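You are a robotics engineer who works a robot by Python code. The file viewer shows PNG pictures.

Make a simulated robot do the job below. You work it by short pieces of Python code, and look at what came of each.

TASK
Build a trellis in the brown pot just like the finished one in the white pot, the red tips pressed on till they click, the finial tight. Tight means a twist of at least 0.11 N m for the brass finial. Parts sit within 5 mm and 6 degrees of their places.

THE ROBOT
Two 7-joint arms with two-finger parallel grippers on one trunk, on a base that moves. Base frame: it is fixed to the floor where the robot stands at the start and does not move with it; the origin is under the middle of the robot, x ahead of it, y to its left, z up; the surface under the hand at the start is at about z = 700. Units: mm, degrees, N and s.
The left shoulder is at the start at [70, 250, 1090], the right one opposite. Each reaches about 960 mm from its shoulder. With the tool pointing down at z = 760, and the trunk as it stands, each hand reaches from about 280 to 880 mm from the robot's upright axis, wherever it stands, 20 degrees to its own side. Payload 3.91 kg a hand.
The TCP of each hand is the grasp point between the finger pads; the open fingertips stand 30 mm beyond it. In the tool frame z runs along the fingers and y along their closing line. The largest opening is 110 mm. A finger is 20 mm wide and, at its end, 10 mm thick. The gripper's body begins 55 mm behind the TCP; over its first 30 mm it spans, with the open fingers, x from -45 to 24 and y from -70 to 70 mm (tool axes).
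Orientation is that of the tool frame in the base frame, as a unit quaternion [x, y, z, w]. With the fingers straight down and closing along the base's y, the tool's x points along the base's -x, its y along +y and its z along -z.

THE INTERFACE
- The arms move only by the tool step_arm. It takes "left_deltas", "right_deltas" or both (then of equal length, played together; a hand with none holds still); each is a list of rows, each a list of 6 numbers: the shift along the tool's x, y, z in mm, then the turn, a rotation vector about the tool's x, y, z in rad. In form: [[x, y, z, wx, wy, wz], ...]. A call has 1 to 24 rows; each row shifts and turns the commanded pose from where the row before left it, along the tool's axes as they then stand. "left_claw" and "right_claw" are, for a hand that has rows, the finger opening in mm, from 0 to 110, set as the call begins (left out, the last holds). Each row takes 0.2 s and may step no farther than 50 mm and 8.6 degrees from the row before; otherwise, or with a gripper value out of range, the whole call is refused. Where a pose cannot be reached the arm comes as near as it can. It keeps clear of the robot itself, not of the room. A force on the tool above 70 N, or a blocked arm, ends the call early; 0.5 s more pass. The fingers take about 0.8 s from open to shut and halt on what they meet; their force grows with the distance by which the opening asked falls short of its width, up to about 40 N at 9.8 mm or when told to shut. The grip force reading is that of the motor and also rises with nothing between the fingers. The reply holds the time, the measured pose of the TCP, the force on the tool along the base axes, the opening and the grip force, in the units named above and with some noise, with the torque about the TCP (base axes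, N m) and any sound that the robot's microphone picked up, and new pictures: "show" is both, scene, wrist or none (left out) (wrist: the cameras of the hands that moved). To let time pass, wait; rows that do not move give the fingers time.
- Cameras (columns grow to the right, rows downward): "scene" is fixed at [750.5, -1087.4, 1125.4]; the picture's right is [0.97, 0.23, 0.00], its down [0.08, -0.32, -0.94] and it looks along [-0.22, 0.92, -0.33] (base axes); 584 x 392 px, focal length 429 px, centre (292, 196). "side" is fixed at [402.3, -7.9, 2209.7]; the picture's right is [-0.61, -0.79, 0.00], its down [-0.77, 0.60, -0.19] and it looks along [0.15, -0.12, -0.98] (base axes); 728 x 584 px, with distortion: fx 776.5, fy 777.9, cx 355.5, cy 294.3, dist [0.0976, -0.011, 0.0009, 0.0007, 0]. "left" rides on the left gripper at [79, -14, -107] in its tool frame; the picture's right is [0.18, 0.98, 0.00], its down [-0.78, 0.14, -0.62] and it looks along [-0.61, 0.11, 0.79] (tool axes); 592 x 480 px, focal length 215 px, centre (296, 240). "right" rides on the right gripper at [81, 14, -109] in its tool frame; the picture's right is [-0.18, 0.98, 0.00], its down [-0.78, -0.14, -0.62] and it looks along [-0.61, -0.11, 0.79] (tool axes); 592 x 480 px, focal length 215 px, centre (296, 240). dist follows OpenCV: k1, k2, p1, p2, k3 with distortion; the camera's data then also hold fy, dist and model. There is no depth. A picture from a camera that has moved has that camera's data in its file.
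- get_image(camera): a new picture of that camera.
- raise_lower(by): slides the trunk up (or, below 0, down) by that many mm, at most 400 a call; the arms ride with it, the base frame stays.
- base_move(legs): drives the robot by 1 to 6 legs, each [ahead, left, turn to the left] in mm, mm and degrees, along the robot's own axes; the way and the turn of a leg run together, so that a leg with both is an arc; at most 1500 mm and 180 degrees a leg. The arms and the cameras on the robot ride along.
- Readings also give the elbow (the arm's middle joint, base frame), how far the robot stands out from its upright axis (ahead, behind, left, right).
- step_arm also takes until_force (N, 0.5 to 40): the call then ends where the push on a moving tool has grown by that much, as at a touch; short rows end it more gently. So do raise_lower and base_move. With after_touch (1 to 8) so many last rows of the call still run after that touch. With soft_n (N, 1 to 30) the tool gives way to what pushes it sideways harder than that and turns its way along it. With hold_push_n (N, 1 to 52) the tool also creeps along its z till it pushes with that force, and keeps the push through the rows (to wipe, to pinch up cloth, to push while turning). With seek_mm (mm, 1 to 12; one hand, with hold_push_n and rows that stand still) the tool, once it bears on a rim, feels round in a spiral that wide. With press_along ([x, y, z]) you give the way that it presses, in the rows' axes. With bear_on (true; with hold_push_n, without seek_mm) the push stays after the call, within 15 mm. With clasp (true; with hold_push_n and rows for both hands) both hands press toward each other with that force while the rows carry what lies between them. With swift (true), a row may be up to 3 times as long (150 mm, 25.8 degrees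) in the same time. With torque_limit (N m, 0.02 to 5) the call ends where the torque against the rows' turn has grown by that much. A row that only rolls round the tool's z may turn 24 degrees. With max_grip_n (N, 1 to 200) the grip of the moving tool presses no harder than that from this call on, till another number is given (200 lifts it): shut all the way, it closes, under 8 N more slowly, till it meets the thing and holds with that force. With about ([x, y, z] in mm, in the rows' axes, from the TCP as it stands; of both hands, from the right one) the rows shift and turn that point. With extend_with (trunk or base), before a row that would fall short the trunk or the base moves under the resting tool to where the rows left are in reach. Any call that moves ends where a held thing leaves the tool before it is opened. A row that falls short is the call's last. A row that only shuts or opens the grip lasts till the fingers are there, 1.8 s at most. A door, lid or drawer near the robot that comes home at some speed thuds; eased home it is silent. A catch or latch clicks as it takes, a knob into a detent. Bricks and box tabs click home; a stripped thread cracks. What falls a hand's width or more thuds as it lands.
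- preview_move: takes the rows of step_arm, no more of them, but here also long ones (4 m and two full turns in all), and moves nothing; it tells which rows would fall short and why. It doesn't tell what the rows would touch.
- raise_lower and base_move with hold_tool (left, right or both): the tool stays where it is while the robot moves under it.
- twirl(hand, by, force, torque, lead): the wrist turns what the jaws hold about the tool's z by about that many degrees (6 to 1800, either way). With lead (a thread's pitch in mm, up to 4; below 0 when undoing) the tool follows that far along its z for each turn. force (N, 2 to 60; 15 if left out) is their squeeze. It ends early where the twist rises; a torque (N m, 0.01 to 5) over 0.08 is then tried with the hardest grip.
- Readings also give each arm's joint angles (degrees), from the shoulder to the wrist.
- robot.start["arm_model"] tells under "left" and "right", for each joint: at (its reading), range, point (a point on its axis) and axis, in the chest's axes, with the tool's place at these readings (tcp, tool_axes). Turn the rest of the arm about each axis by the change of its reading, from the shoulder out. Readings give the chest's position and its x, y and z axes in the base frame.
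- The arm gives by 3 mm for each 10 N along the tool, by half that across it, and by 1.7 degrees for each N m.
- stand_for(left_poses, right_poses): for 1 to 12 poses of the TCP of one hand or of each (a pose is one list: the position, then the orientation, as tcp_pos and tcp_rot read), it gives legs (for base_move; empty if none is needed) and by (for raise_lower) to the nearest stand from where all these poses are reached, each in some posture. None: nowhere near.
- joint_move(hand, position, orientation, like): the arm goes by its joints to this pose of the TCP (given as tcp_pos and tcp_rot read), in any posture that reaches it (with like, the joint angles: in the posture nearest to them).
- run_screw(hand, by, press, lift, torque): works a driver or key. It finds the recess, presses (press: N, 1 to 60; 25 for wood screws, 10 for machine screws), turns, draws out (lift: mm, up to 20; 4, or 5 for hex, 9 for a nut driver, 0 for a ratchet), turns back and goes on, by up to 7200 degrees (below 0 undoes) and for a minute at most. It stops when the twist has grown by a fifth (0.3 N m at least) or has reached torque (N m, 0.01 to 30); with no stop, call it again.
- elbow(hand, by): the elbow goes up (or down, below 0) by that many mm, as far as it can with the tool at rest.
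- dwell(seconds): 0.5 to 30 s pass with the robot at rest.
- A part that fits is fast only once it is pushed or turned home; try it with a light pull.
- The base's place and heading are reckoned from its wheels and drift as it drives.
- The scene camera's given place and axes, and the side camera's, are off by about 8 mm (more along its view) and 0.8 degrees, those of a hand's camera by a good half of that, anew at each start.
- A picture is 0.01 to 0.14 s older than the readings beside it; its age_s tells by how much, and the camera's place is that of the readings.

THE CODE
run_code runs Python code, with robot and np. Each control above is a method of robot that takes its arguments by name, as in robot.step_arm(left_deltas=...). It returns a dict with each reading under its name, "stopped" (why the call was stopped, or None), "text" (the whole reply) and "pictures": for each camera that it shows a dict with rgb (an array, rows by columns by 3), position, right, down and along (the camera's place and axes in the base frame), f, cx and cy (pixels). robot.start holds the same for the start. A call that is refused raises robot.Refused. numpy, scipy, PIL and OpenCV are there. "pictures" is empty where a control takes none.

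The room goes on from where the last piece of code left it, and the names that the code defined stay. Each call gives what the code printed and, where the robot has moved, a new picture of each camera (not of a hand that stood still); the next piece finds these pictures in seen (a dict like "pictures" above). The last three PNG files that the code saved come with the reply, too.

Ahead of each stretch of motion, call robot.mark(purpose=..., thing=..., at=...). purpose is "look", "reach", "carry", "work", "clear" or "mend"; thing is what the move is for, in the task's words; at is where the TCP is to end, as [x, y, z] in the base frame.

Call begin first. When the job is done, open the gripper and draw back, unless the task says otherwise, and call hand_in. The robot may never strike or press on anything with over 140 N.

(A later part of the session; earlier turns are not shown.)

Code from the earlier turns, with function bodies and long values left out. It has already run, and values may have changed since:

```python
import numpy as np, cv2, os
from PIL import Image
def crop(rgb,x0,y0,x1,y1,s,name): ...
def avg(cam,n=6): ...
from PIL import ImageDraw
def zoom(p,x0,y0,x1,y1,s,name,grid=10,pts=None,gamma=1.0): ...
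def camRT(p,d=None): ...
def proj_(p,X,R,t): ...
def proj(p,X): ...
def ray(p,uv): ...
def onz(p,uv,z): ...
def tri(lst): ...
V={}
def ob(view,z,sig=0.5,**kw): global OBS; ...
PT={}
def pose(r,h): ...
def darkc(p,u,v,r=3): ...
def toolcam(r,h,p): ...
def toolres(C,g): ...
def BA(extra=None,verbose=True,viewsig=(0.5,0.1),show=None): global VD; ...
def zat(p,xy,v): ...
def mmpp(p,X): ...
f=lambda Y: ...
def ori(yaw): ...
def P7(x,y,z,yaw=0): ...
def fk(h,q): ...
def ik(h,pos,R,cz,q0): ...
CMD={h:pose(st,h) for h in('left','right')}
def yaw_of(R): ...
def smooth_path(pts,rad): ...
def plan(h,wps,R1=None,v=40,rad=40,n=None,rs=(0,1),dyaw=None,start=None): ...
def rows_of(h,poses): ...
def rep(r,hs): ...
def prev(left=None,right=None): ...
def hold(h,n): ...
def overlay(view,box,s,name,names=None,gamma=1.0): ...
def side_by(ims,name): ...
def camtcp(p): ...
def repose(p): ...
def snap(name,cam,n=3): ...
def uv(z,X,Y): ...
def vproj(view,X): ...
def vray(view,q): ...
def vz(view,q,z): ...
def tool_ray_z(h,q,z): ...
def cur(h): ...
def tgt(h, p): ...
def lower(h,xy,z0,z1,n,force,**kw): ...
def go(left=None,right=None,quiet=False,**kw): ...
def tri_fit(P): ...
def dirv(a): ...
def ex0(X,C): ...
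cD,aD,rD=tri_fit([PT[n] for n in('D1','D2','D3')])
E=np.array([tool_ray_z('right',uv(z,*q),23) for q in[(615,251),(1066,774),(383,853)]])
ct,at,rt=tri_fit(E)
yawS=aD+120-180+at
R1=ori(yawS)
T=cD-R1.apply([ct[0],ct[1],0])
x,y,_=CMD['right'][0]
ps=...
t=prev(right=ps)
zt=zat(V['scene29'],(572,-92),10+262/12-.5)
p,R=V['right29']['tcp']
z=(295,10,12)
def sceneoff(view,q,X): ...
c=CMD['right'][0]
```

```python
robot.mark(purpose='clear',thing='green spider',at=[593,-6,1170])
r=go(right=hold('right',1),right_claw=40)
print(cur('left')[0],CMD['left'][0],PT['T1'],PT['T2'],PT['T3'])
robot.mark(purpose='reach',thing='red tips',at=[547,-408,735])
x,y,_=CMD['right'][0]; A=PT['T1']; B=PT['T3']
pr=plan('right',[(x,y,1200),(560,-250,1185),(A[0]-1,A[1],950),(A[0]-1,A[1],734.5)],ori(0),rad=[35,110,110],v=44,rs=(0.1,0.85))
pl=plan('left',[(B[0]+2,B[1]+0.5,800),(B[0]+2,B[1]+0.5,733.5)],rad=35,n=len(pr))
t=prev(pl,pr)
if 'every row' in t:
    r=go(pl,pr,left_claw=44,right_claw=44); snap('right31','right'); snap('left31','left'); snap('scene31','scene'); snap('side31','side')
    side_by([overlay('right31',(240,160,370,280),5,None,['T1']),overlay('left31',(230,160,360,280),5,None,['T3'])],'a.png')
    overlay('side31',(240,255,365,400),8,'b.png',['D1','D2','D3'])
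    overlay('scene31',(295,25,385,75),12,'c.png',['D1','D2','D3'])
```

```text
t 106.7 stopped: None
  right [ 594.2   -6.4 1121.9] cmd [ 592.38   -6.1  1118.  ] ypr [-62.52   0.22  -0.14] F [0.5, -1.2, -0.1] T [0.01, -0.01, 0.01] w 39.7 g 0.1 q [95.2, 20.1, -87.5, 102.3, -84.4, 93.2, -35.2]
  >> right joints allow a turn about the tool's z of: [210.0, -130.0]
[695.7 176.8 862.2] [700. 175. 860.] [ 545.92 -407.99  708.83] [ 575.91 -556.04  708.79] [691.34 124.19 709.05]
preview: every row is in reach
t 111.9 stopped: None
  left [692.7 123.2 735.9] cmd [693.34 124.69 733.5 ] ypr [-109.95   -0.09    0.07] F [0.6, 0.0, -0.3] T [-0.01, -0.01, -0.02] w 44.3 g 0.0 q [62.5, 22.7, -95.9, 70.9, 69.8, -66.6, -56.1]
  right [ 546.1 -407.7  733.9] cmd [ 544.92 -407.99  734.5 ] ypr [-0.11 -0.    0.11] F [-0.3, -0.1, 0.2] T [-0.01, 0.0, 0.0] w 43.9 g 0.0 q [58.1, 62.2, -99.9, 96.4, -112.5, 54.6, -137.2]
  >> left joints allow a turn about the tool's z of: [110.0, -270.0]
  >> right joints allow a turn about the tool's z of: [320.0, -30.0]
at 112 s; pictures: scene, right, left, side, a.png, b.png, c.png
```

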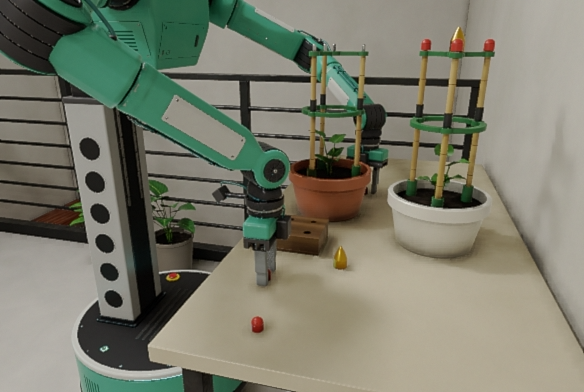

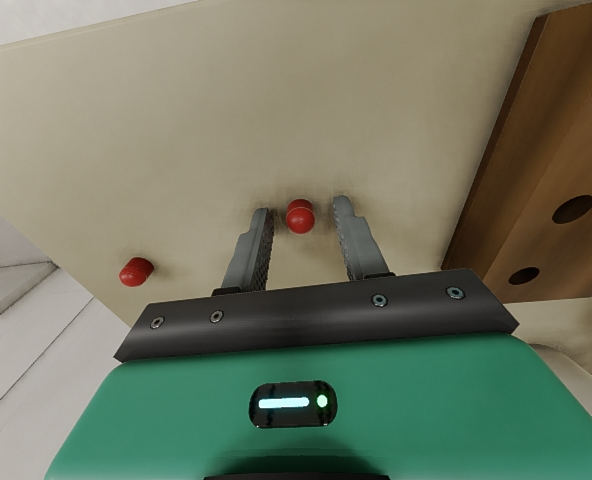

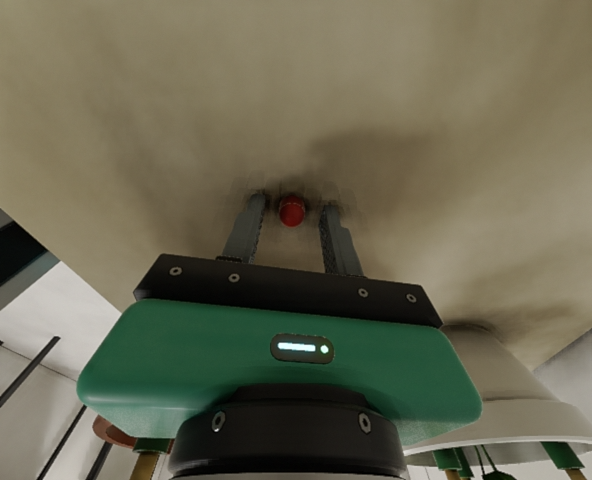

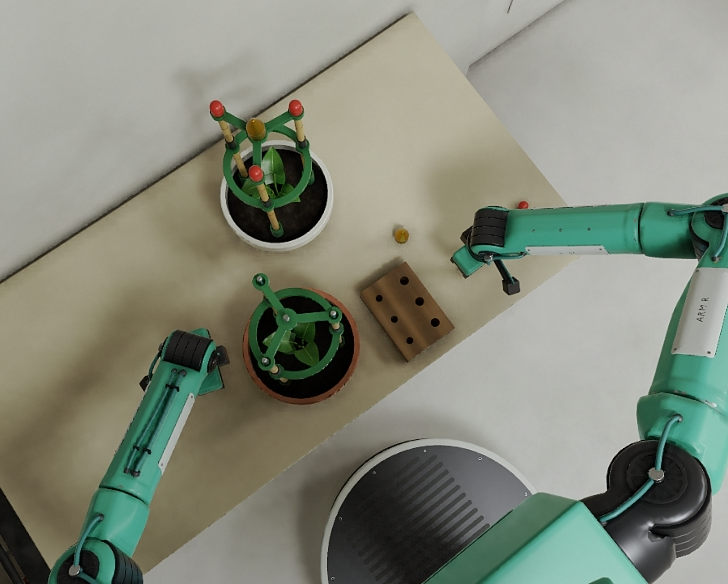

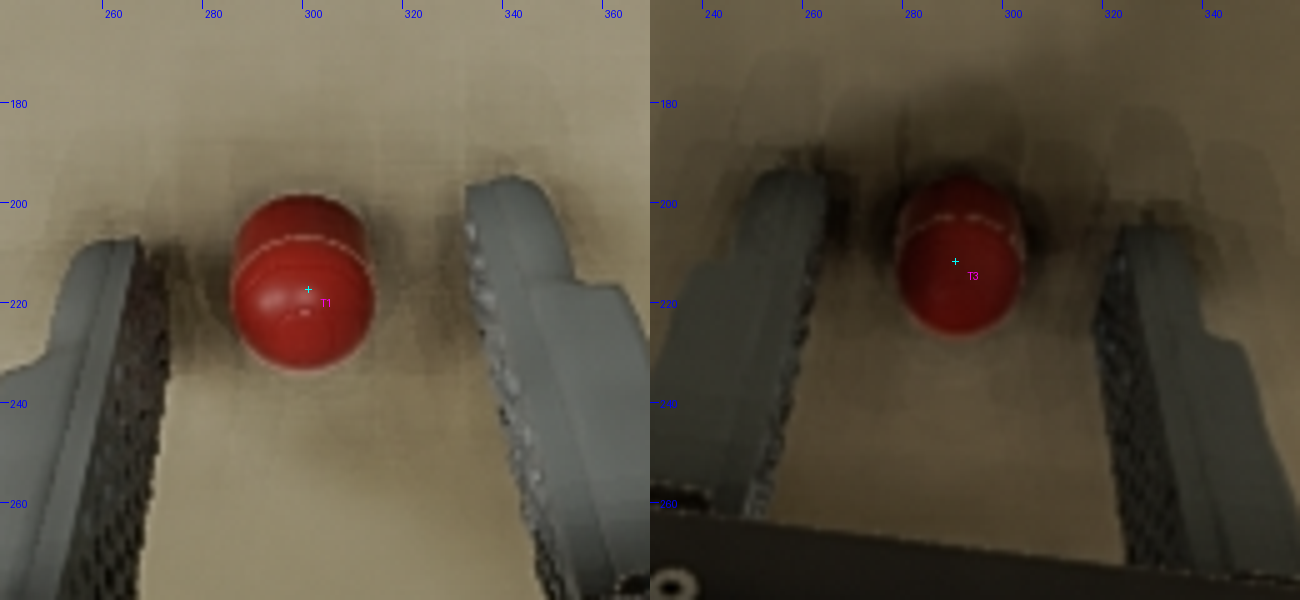

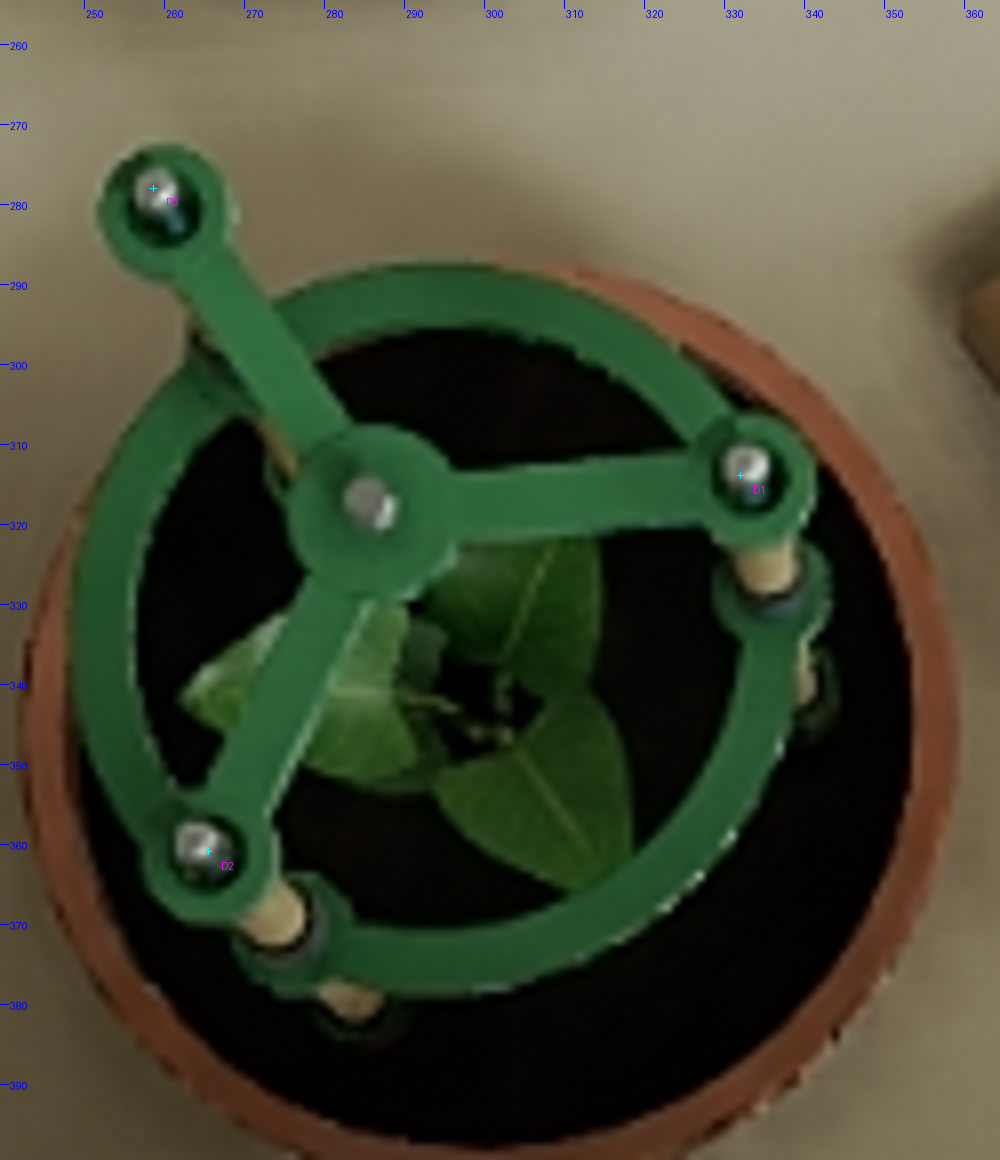

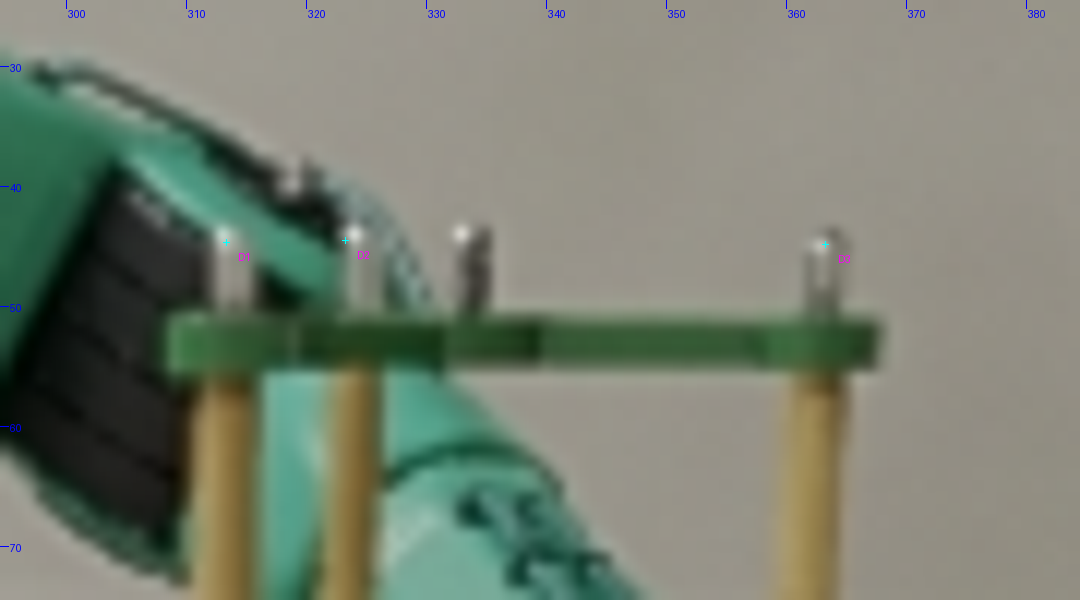

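```python
zs=(240,255,8); zc=(295,25,12)
for n,a,b in(('D1',(746,466),(232,242)),('D2',(199,845),(361,240)),('D3',(157,187),(828,244)),('DS',(367,497),(472,238))):
    PT[n]=tri([(V['side31'],uv(zs,*a)),(V['scene31'],uv(zc,*b))]); print(n,PT[n])
r=go(left=hold('left',1),right=hold('right',1),left_claw=0,right_claw=0)
snap('right32','right'); snap('left32','left')
def redblob(p,box):
    x0,y0,x1,y1=box; a=p['rgb'][y0:y1,x0:x1].astype(float); m=(a[...,0]>1.9*a[...,1]+5)&(a[...,0]>1.9*a[...,2]+5)
    ys,xs=np.nonzero(m); return np.array([xs.mean()+x0,(ys.min()+ys.max())/2+y0]),(xs.min()+x0,xs.max()+x0,ys.min()+y0,ys.max()+y0)
TIP={}
for h in('left','right'):
    q,bb=redblob(V[h+'32'],(265,180,330,245)); zt=r[h+'_tcp_pos'][2]-709.3; TIP[h]=tool_ray_z(h,q,zt); print(h,q,bb,TIP[h])
assert 14<r['left_grip_width']<19
R1=ori(-15); T=PT['D2']-R1.apply([TIP['left'][0],0,0]); print(T)
robot.mark(purpose='carry',thing='first red tip',at=[float(T[0]),float(T[1]),1136])
x,y,_=CMD['left'][0]
ps=plan('left',[(x,y,1195),(T[0]+1,T[1],1192),(T[0]+1,T[1],1159)],R1,rad=[90,28],v=42,rs=(0.2,0.9))
t=prev(left=ps)
if 'every row' in t:
    r=go(left=ps); snap('left33','left'); snap('scene33','scene')
    side_by([overlay('left33',(260,165,325,235),10,None,['D2'],gamma=0.6),overlay('scene33',(305,15,345,60),16,None,['D2'])],'a.png')
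```

```text
D1 [ 573.    -92.68 1113.32]
D2 [ 578.38   24.81 1112.79]
D3 [ 678.44  -39.44 1112.83]
DS [ 609.81  -35.66 1113.71]
t 112.6 stopped: None
  left [692.7 123.6 735.9] cmd [693.34 124.69 733.5 ] ypr [-109.95    0.16    0.03] F [-0.4, 0.7, -0.1] T [0.03, 0.0, 0.05] w 18.5 g 39.5 q [62.5, 22.7, -95.9, 70.8, 69.9, -66.7, -56.1]
  right [ 545.  -408.   734.8] cmd [ 544.92 -407.99  734.5 ] ypr [-0.11  0.11  0.11] F [0.3, -1.4, 2.0] T [-0.02, -0.01, -0.01] w 18.2 g 39.9 q [58.1, 62.3, -99.9, 96.5, -112.4, 54.7, -137.3]
  >> left joints allow a turn about the tool's z of: [110.0, -270.0]
  >> right joints allow a turn about the tool's z of: [320.0, -30.0]
left [293.34 211.  ] (np.int64(282), np.int64(304), np.int64(196), np.int64(226)) [ 1.66  0.31 26.6 ]
right [300.94 215.5 ] (np.int64(287), np.int64(315), np.int64(199), np.int64(232)) [ 1.44 -0.27 25.5 ]
[ 579.99   24.38 1112.79]
preview: every row is in reach
t 116.9 stopped: None
  left [ 578.6   27.  1161.3] cmd [ 580.99   24.38 1159.  ] ypr [-15.17  -0.08  -0.24] F [0.1, 0.4, 0.1] T [-0.02, -0.01, -0.03] w 18.5 g 39.9 q [96.5, 23.5, -83.0, 105.9, 98.2, -97.1, 68.3]
  >> left joints allow a turn about the tool's z of: [240.0, -100.0]
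at 117 s; pictures: scene, right, left, side, a.png
```

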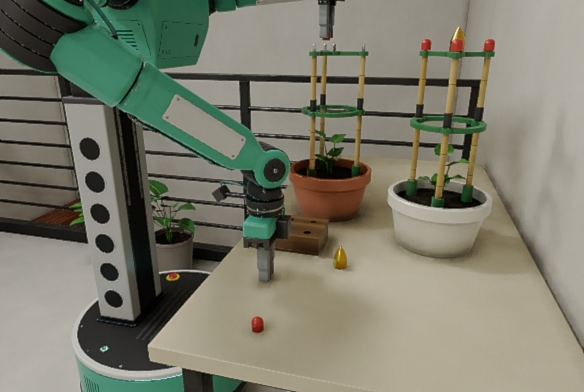

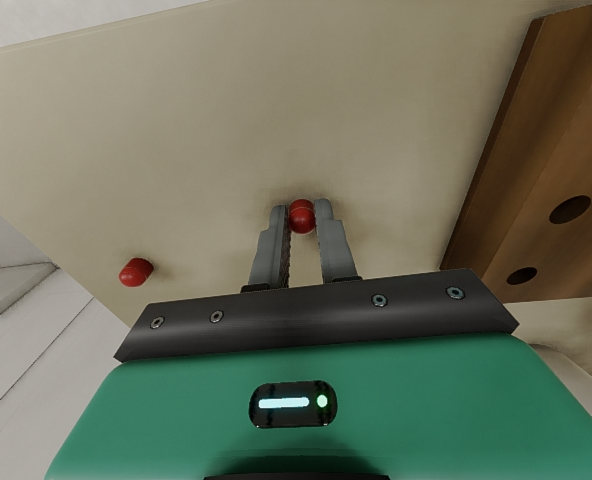

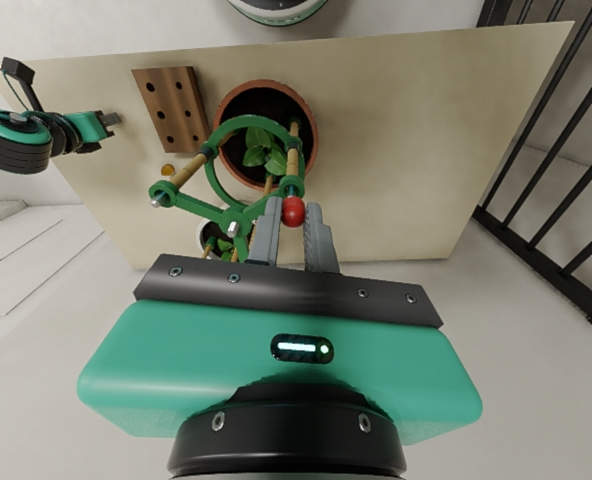

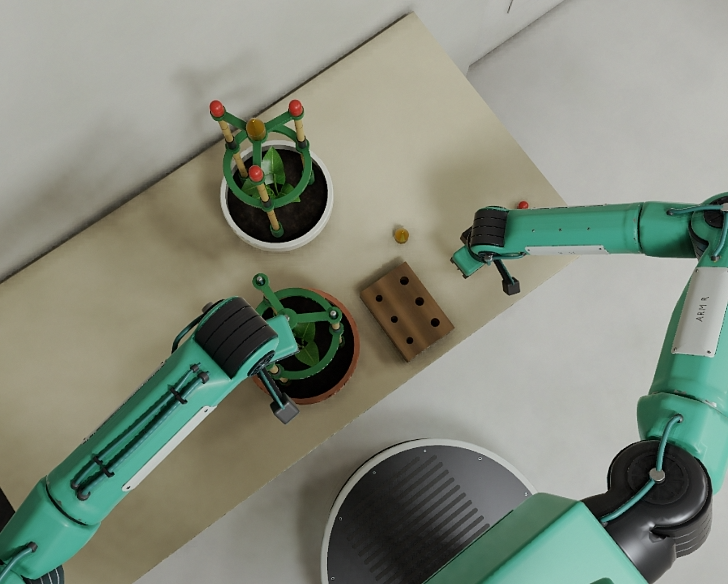

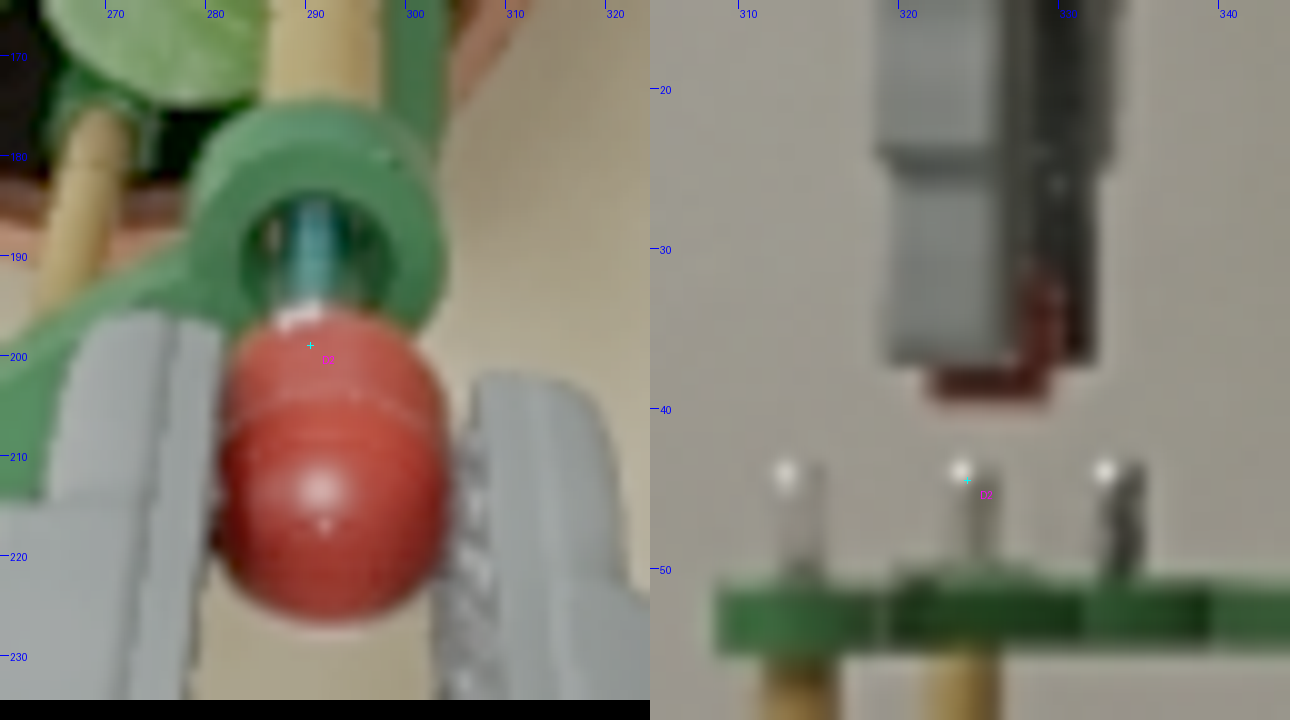

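```python
z=(260,165,10)
for zz in(60,61.5): print('eye in tool',tool_ray_z('left',uv(z,318,257),zz))
print('tip',tool_ray_z('left',uv(z,335,466),26),'tip foot circle',tool_ray_z('left',uv(z,335,308+108),35.5))
z=(305,15,16); print('z tip bottom',zat(V['scene33'],(579,25),15+404/16-.5),'spider top',zat(V['scene33'],(579,25),15+568/16-.5),'fingertip',zat(V['scene33'],(576,10),15+366/16-.5))
```

```text
eye in tool [ 2.5  -1.96 60.  ]
eye in tool [ 1.77 -1.87 61.5 ]
tip [ 1.89  0.01 26.  ] tip foot circle [ 0.8  0.1 35.5]
z tip bottom 1123.9110182197333 spider top 1100.0232958580843 fingertip 1129.2888745458774
at 117 s; pictures: none, as the robot has not moved
```

```python
robot.mark(purpose='work',thing='first red tip',at=[580,24,1134])
c=CMD['left'][0]
r=lower('left',c[:2]+[-1.8,-1.2],1156,1130,8,8)
snap('left34','left'); snap('scene34','scene')
side_by([overlay('left34',(260,165,325,235),10,None,['D2'],gamma=0.6),overlay('scene34',(305,15,345,60),16,None,['D2'])],'a.png')
```

```text
t 118.9 stopped: stopped in row 8 (left hand): the force on the tool changed by as much as was asked; the commanded pose now lies on the row's line, as far along as the tool got
  left [ 577.9   25.7 1142.4] cmd [ 579.19   23.18 1142.4 ] ypr [-15.17  -0.08  -0.24] F [0.4, -0.4, 0.3] T [0.01, -0.02, 0.03] w 18.5 g 40.0 q [94.9, 23.5, -83.9, 106.6, 96.5, -96.1, 68.8]
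  >> left joints allow a turn about the tool's z of: [240.0, -100.0]
  >> heard: snap
  >> stopped in row 8 (left hand): the force on the tool changed by as much as was asked; the commanded pose now lies on the row's line, as far along as the tool got
at 119 s; pictures: scene, left, side, a.png
```

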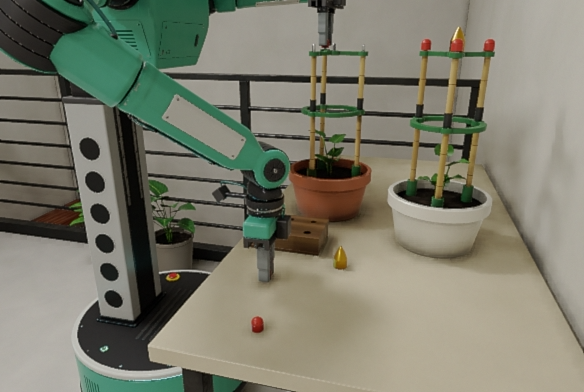

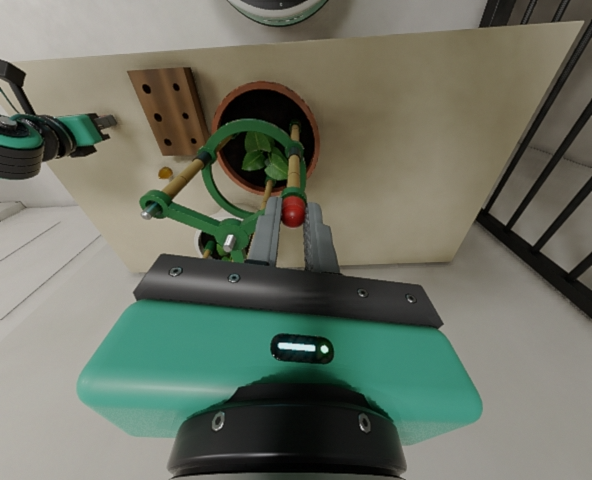

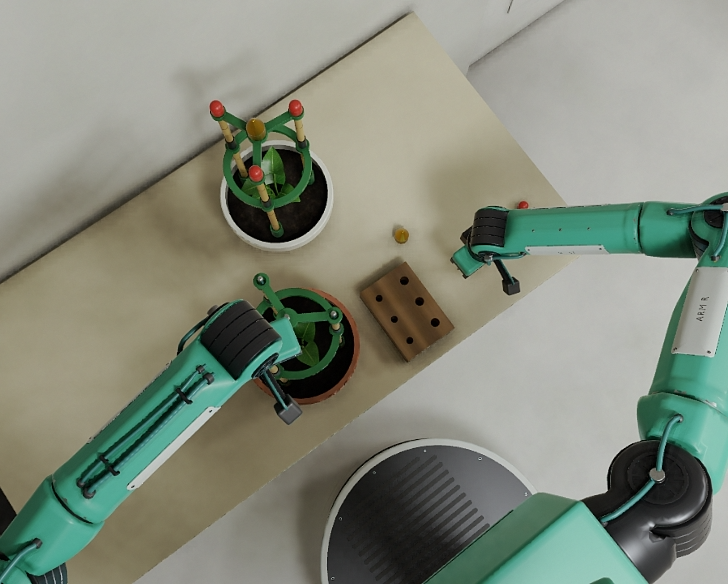

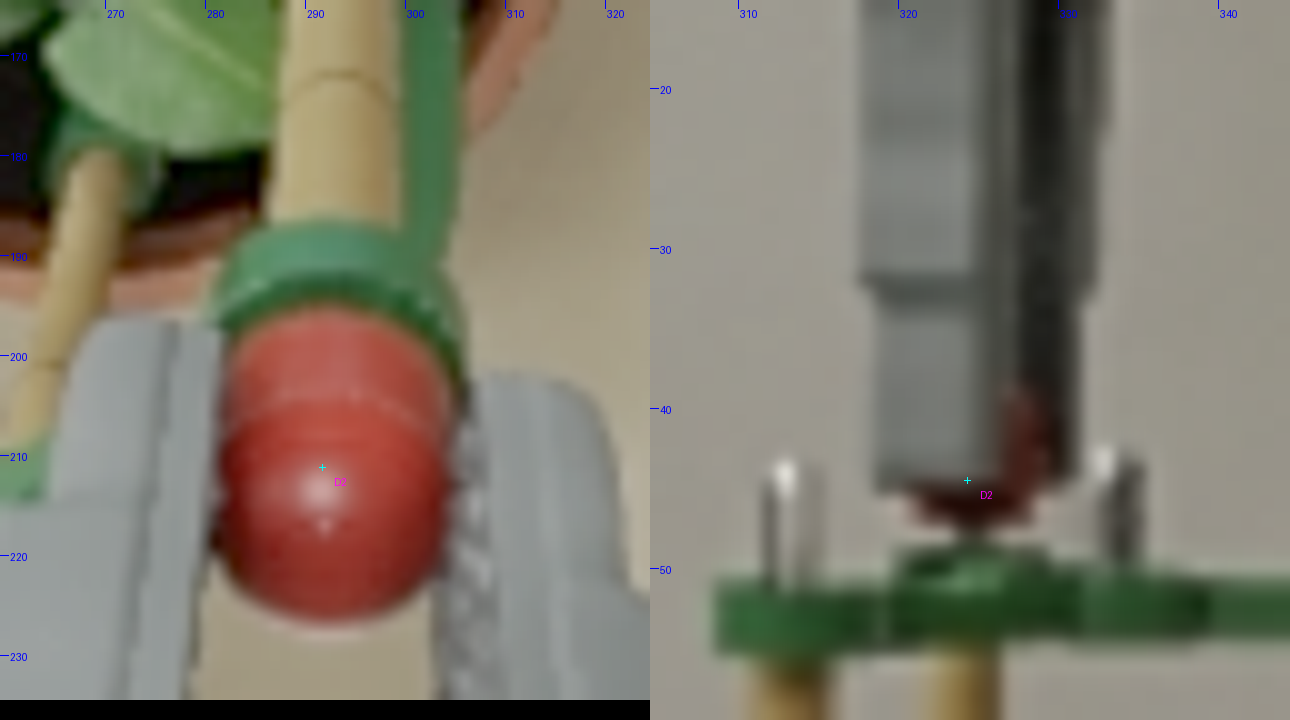

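```python
side_by([zoom(V['scene33'],300,30,375,125,10,None),zoom(V['scene34'],300,30,375,125,10,None)],'a.png')
zoom(V['scene0'],410,30,500,65,14,'b.png',5)
```

```text
at 119 s; pictures: a.png, b.png
```

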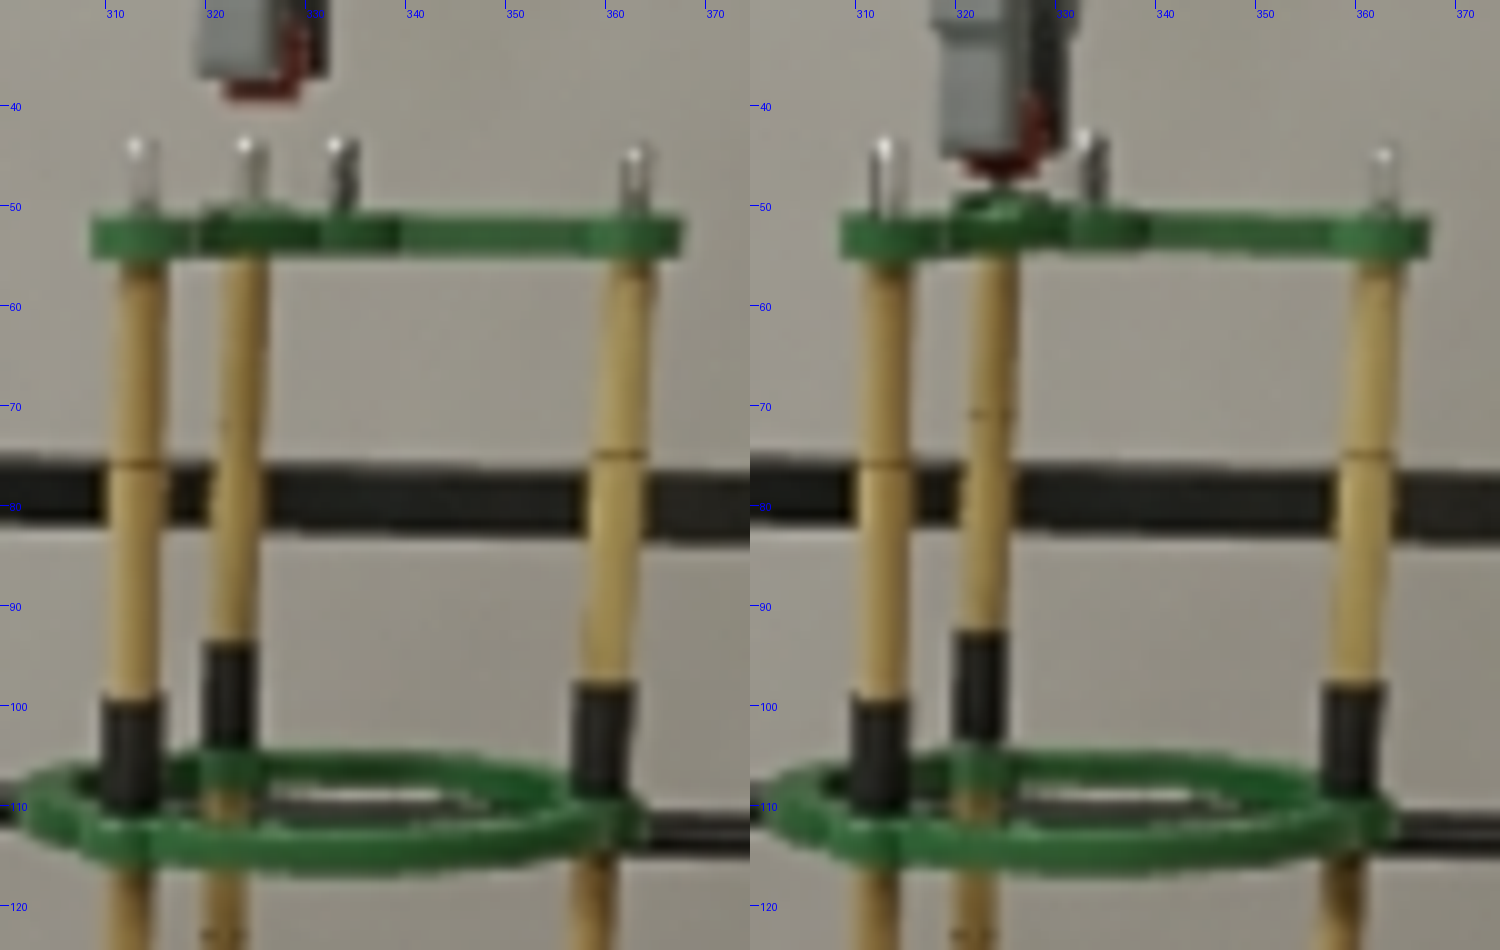

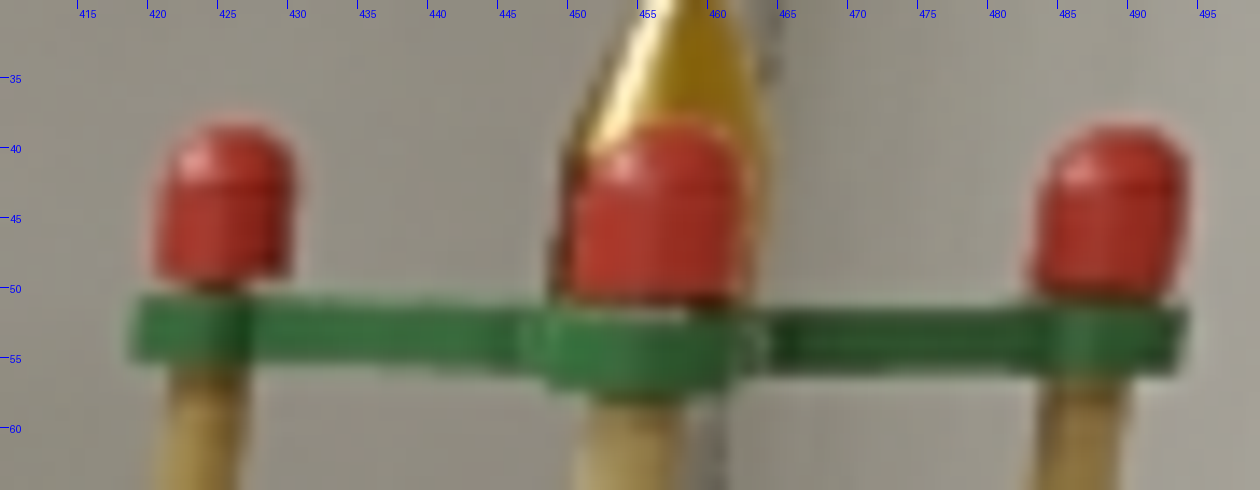

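```python
c,R=CMD['left']
r=go(left=[(np.array([c[0],c[1],zz]),R) for zz in (1139,1136,1133.5,1131.5,1131.5,1131.5)])
snap('scene35','scene'); zoom(V['scene35'],300,30,375,125,10,'a.png')
```

```text
t 120.3 stopped: None
  left [ 578.5   23.8 1138.5] cmd [ 579.19   23.18 1131.5 ] ypr [-15.18  -0.3   -0.39] F [-0.3, 0.5, 15.0] T [-0.02, 0.01, 0.0] w 18.5 g 40.0 q [94.4, 23.4, -84.0, 106.6, 95.7, -95.7, 68.7]
  >> left joints allow a turn about the tool's z of: [240.0, -100.0]
at 120 s; pictures: scene, left, side, a.png
```

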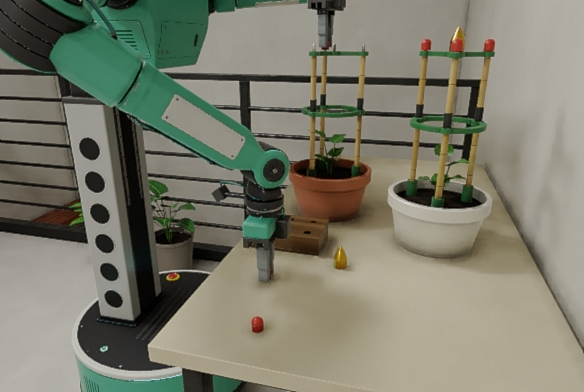

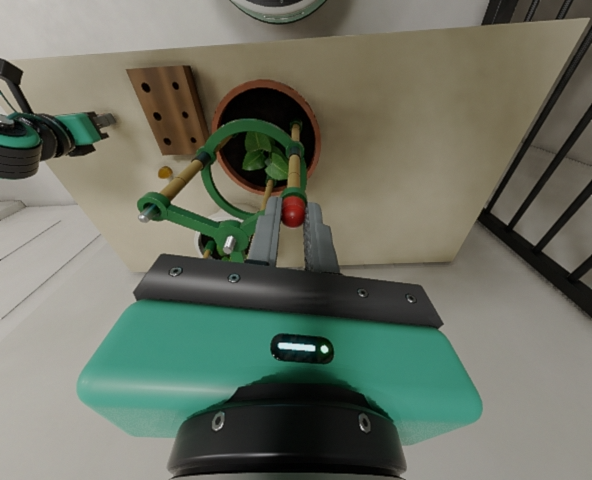

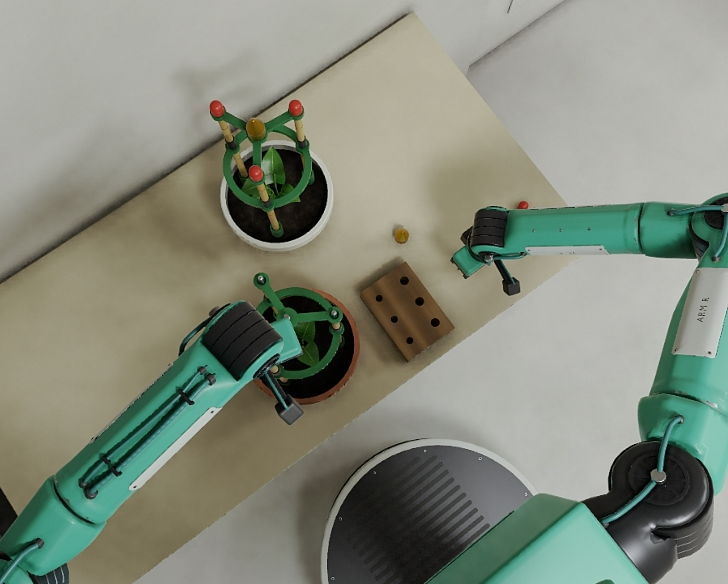

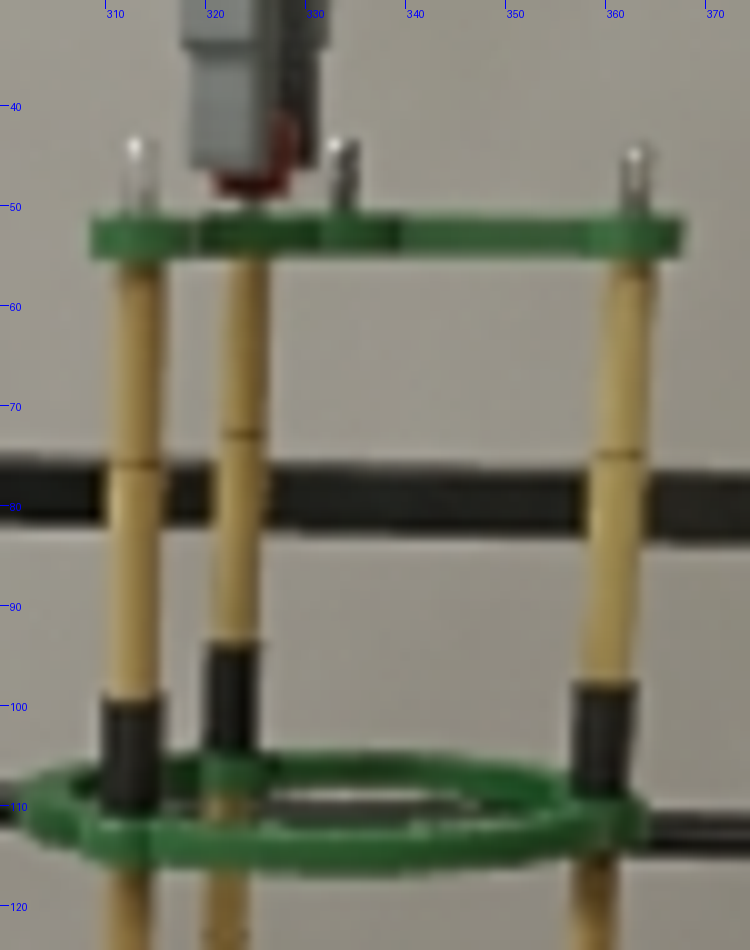

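```python
def redprof(p,u0,u1,v0,v1):
    a=p['rgb'][v0:v1,u0:u1].astype(float).mean(1); return [(v0+i,int(x[0]),int(x[1])) for i,x in enumerate(a)]
print(redprof(V['scene35'],322,324,45,53)); print(redprof(V['scene0'],422,424,46,54))
for v in(48.5,49,50.5): print(v,zat(V['scene35'],(578,25),v))
for v in(49.5,50.5,38.4): print('model',v,zat(V['scene0'],PT['M1'],v))
```

```text
[(45, 104, 106), (46, 98, 93), (47, 72, 55), (48, 49, 25), (49, 88, 71), (50, 152, 151), (51, 79, 93), (52, 34, 59)]
[(46, 161, 57), (47, 161, 56), (48, 155, 57), (49, 144, 71), (50, 130, 103), (51, 87, 105), (52, 61, 103), (53, 56, 105)]
48.5 1103.537345657328
49 1102.3650939030174
50.5 1098.8430702007113
model 49.5 1105.0411315627339
model 50.5 1103.115627416927
model 38.4 1126.2219503839772
at 120 s; pictures: none, as the robot has not moved
```

```python
def prof(p,xy,z0,z1,off=0,step=0.25):
    zs=np.arange(z0,z1,step); X=np.c_[np.full_like(zs,xy[0]),np.full_like(zs,xy[1]),zs]+off*np.array(p['right'])
    q=proj(p,X).astype(np.float32); im=p['rgb'].astype(np.float32)
    return zs,cv2.remap(im,q[:,0][None],q[:,1][None],cv2.INTER_CUBIC)[0]
def rect(p,xy,z0,z1,w=22,s=5):
    zs=np.arange(z1,z0,-1/s); o=np.arange(-w,w,1/s)
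    d=np.array([xy[0],xy[1]])-p['position'][:2]; d/=np.linalg.norm(d); rt=np.array([d[1],-d[0],0])
    X=np.array([xy[0],xy[1],0])+o[None,:,None]*rt+zs[:,None,None]*np.array([0,0,1.])
    q=proj(p,X.reshape(-1,3)).reshape(len(zs),len(o),2).astype(np.float32)
    im=Image.fromarray(cv2.remap(p['rgb'],q[...,0],q[...,1],cv2.INTER_CUBIC)); dr=ImageDraw.Draw(im)
    for zz in range(int(z0//10+1)*10,int(z1),10): dr.line([0,(z1-zz)*s,14,(z1-zz)*s],fill=(0,0,255)); dr.text((16,(z1-zz)*s-5),str(zz),fill=(0,0,255))
    return im
p=snap('scene35b','scene',8)
side_by([rect(p,PT[n],935,1140) for n in('D1','D2','D3','M1','M2','M3')],'a.png')
side_by([rect(p,PT[n],780,985) for n in('C1','C2','C3','M1','M2','M3')],'b.png')
print([PT[n] for n in('M1','M2','M3')])
```

```text
[array([ 809.64, -128.89, 1117.34]), array([ 856.38, -237.29, 1117.31]), array([ 926.92, -142.86, 1117.36])]
at 120 s; pictures: a.png, b.png
```

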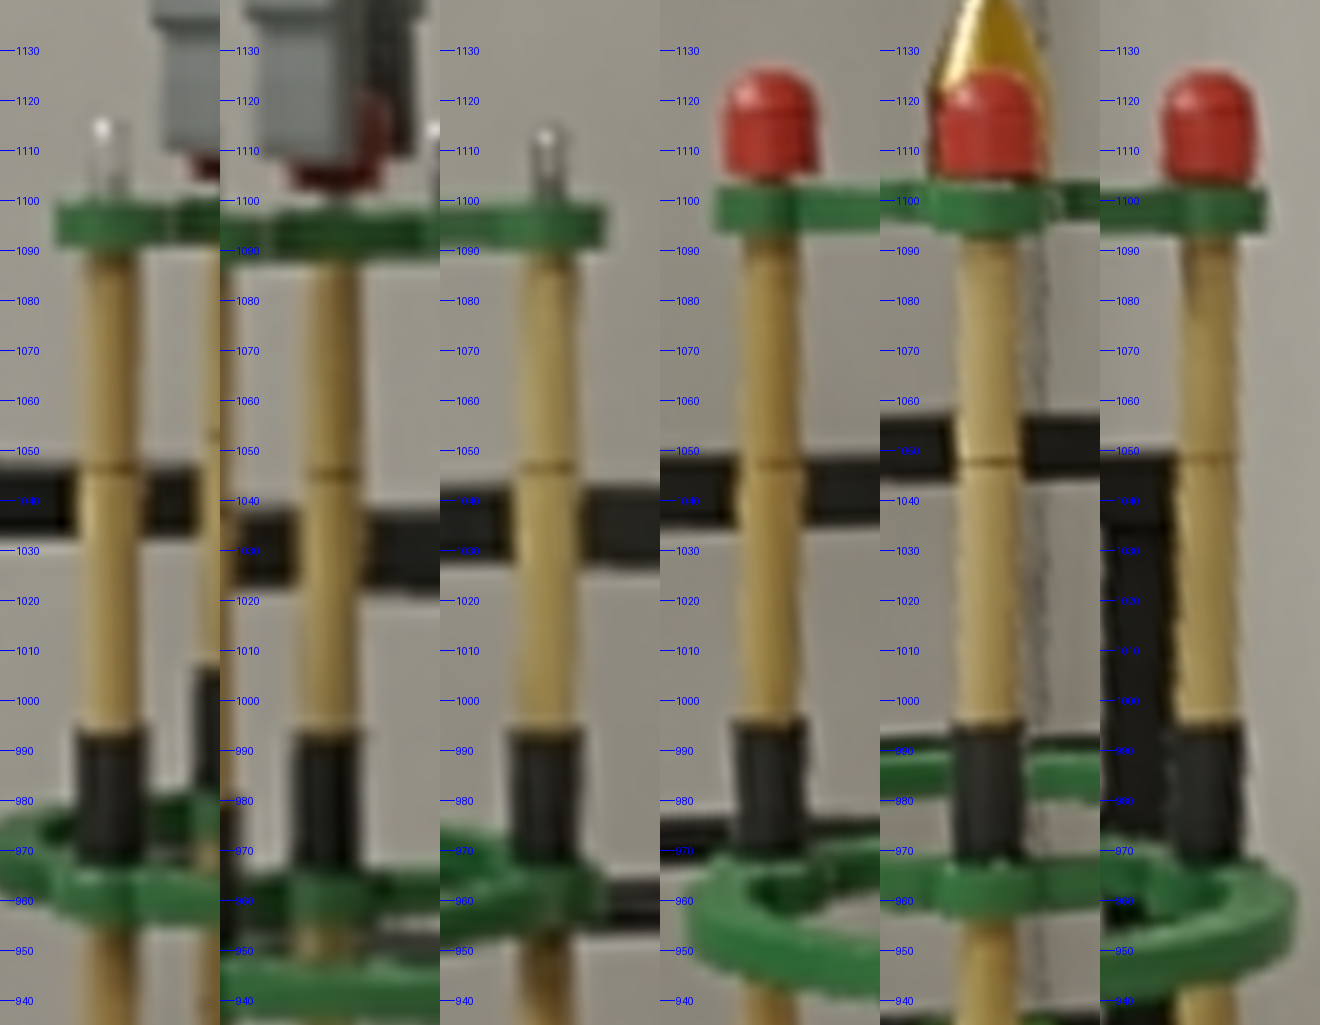

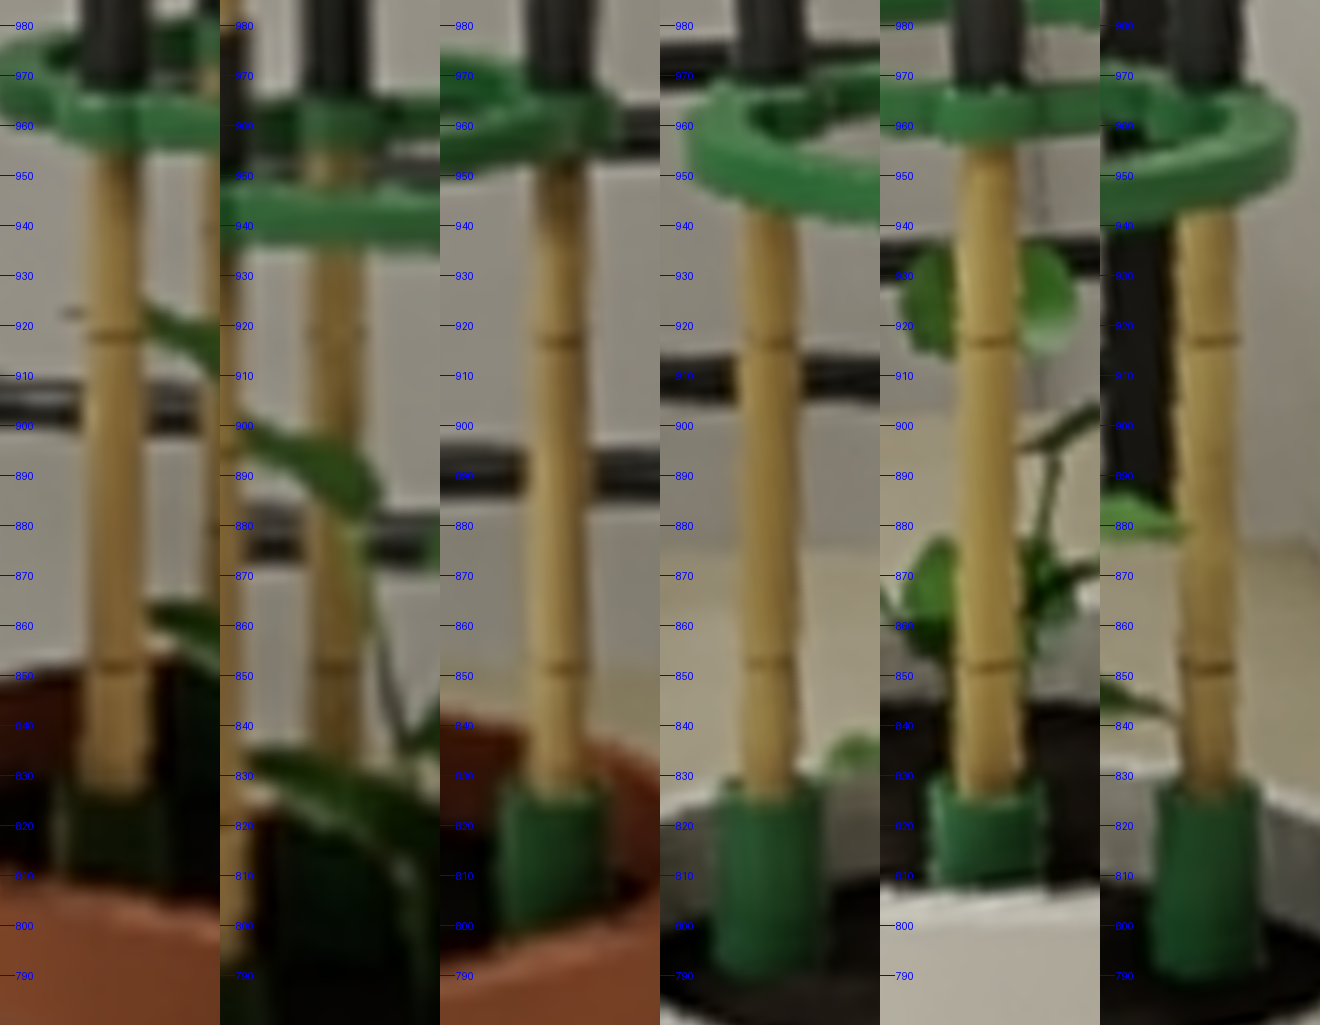

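```python
robot.mark(purpose='clear',thing='first red tip',at=[500,290,1170])
r=go(left=hold('left',1),left_claw=44)
T=PT['D3']+[0.7,0,0]
robot.mark(purpose='carry',thing='second red tip',at=[680,-39,1137])
x,y,_=CMD['right'][0]
pr=plan('right',[(x,y,900),(610,-270,1195),(T[0],T[1],1192),(T[0],T[1],1158)],rad=[100,110,26],v=44)
x,y,_=CMD['left'][0]
pl=plan('left',[(x,y,1200),(520,290,1180)],rad=30,v=36)
print(len(pl),len(pr)); t=prev(pl,pr)
if 'every row' in t:
    r=go(pl,pr); snap('right36','right'); snap('scene36','scene')
    side_by([overlay('right36',(268,165,333,240),10,None,['D3'],gamma=0.6),overlay('scene36',(345,15,385,60),16,None,['D3'])],'a.png')
    zoom(V['scene36'],300,30,375,125,10,'b.png')
```

```text
t 122.0 stopped: None
  left [ 578.2   23.6 1139. ] cmd [ 579.19   23.18 1131.5 ] ypr [-15.17  -0.08  -0.24] F [-0.3, -0.5, -0.3] T [0.0, 0.01, -0.03] w 44.1 g 0.0 q [94.6, 23.3, -83.9, 106.6, 95.9, -96.0, 68.8]
  >> left joints allow a turn about the tool's z of: [240.0, -100.0]
12 19
preview: every row is in reach
t 126.9 stopped: None
  left [ 518.8  289.6 1179.2] cmd [ 520.  290. 1180.] ypr [-15.17  -0.18  -0.37] F [-0.4, 0.2, -1.2] T [0.02, -0.03, 0.0] w 44.1 g 0.1 q [95.1, 64.0, -76.3, 125.0, 102.4, -103.2, 47.7]
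  right [ 681.4  -40.8 1160.4] cmd [ 679.14  -39.44 1158.  ] ypr [-0.11  0.11  0.11] F [0.1, 0.1, -0.5] T [-0.01, 0.04, 0.0] w 18.2 g 39.9 q [95.8, 20.6, -84.3, 87.9, -84.9, 97.6, -112.1]
  >> left joints allow a turn about the tool's z of: [220.0, -120.0]
  >> right joints allow a turn about the tool's z of: [310.0, -60.0]
at 127 s; pictures: scene, right, left, side, a.png, b.png
```

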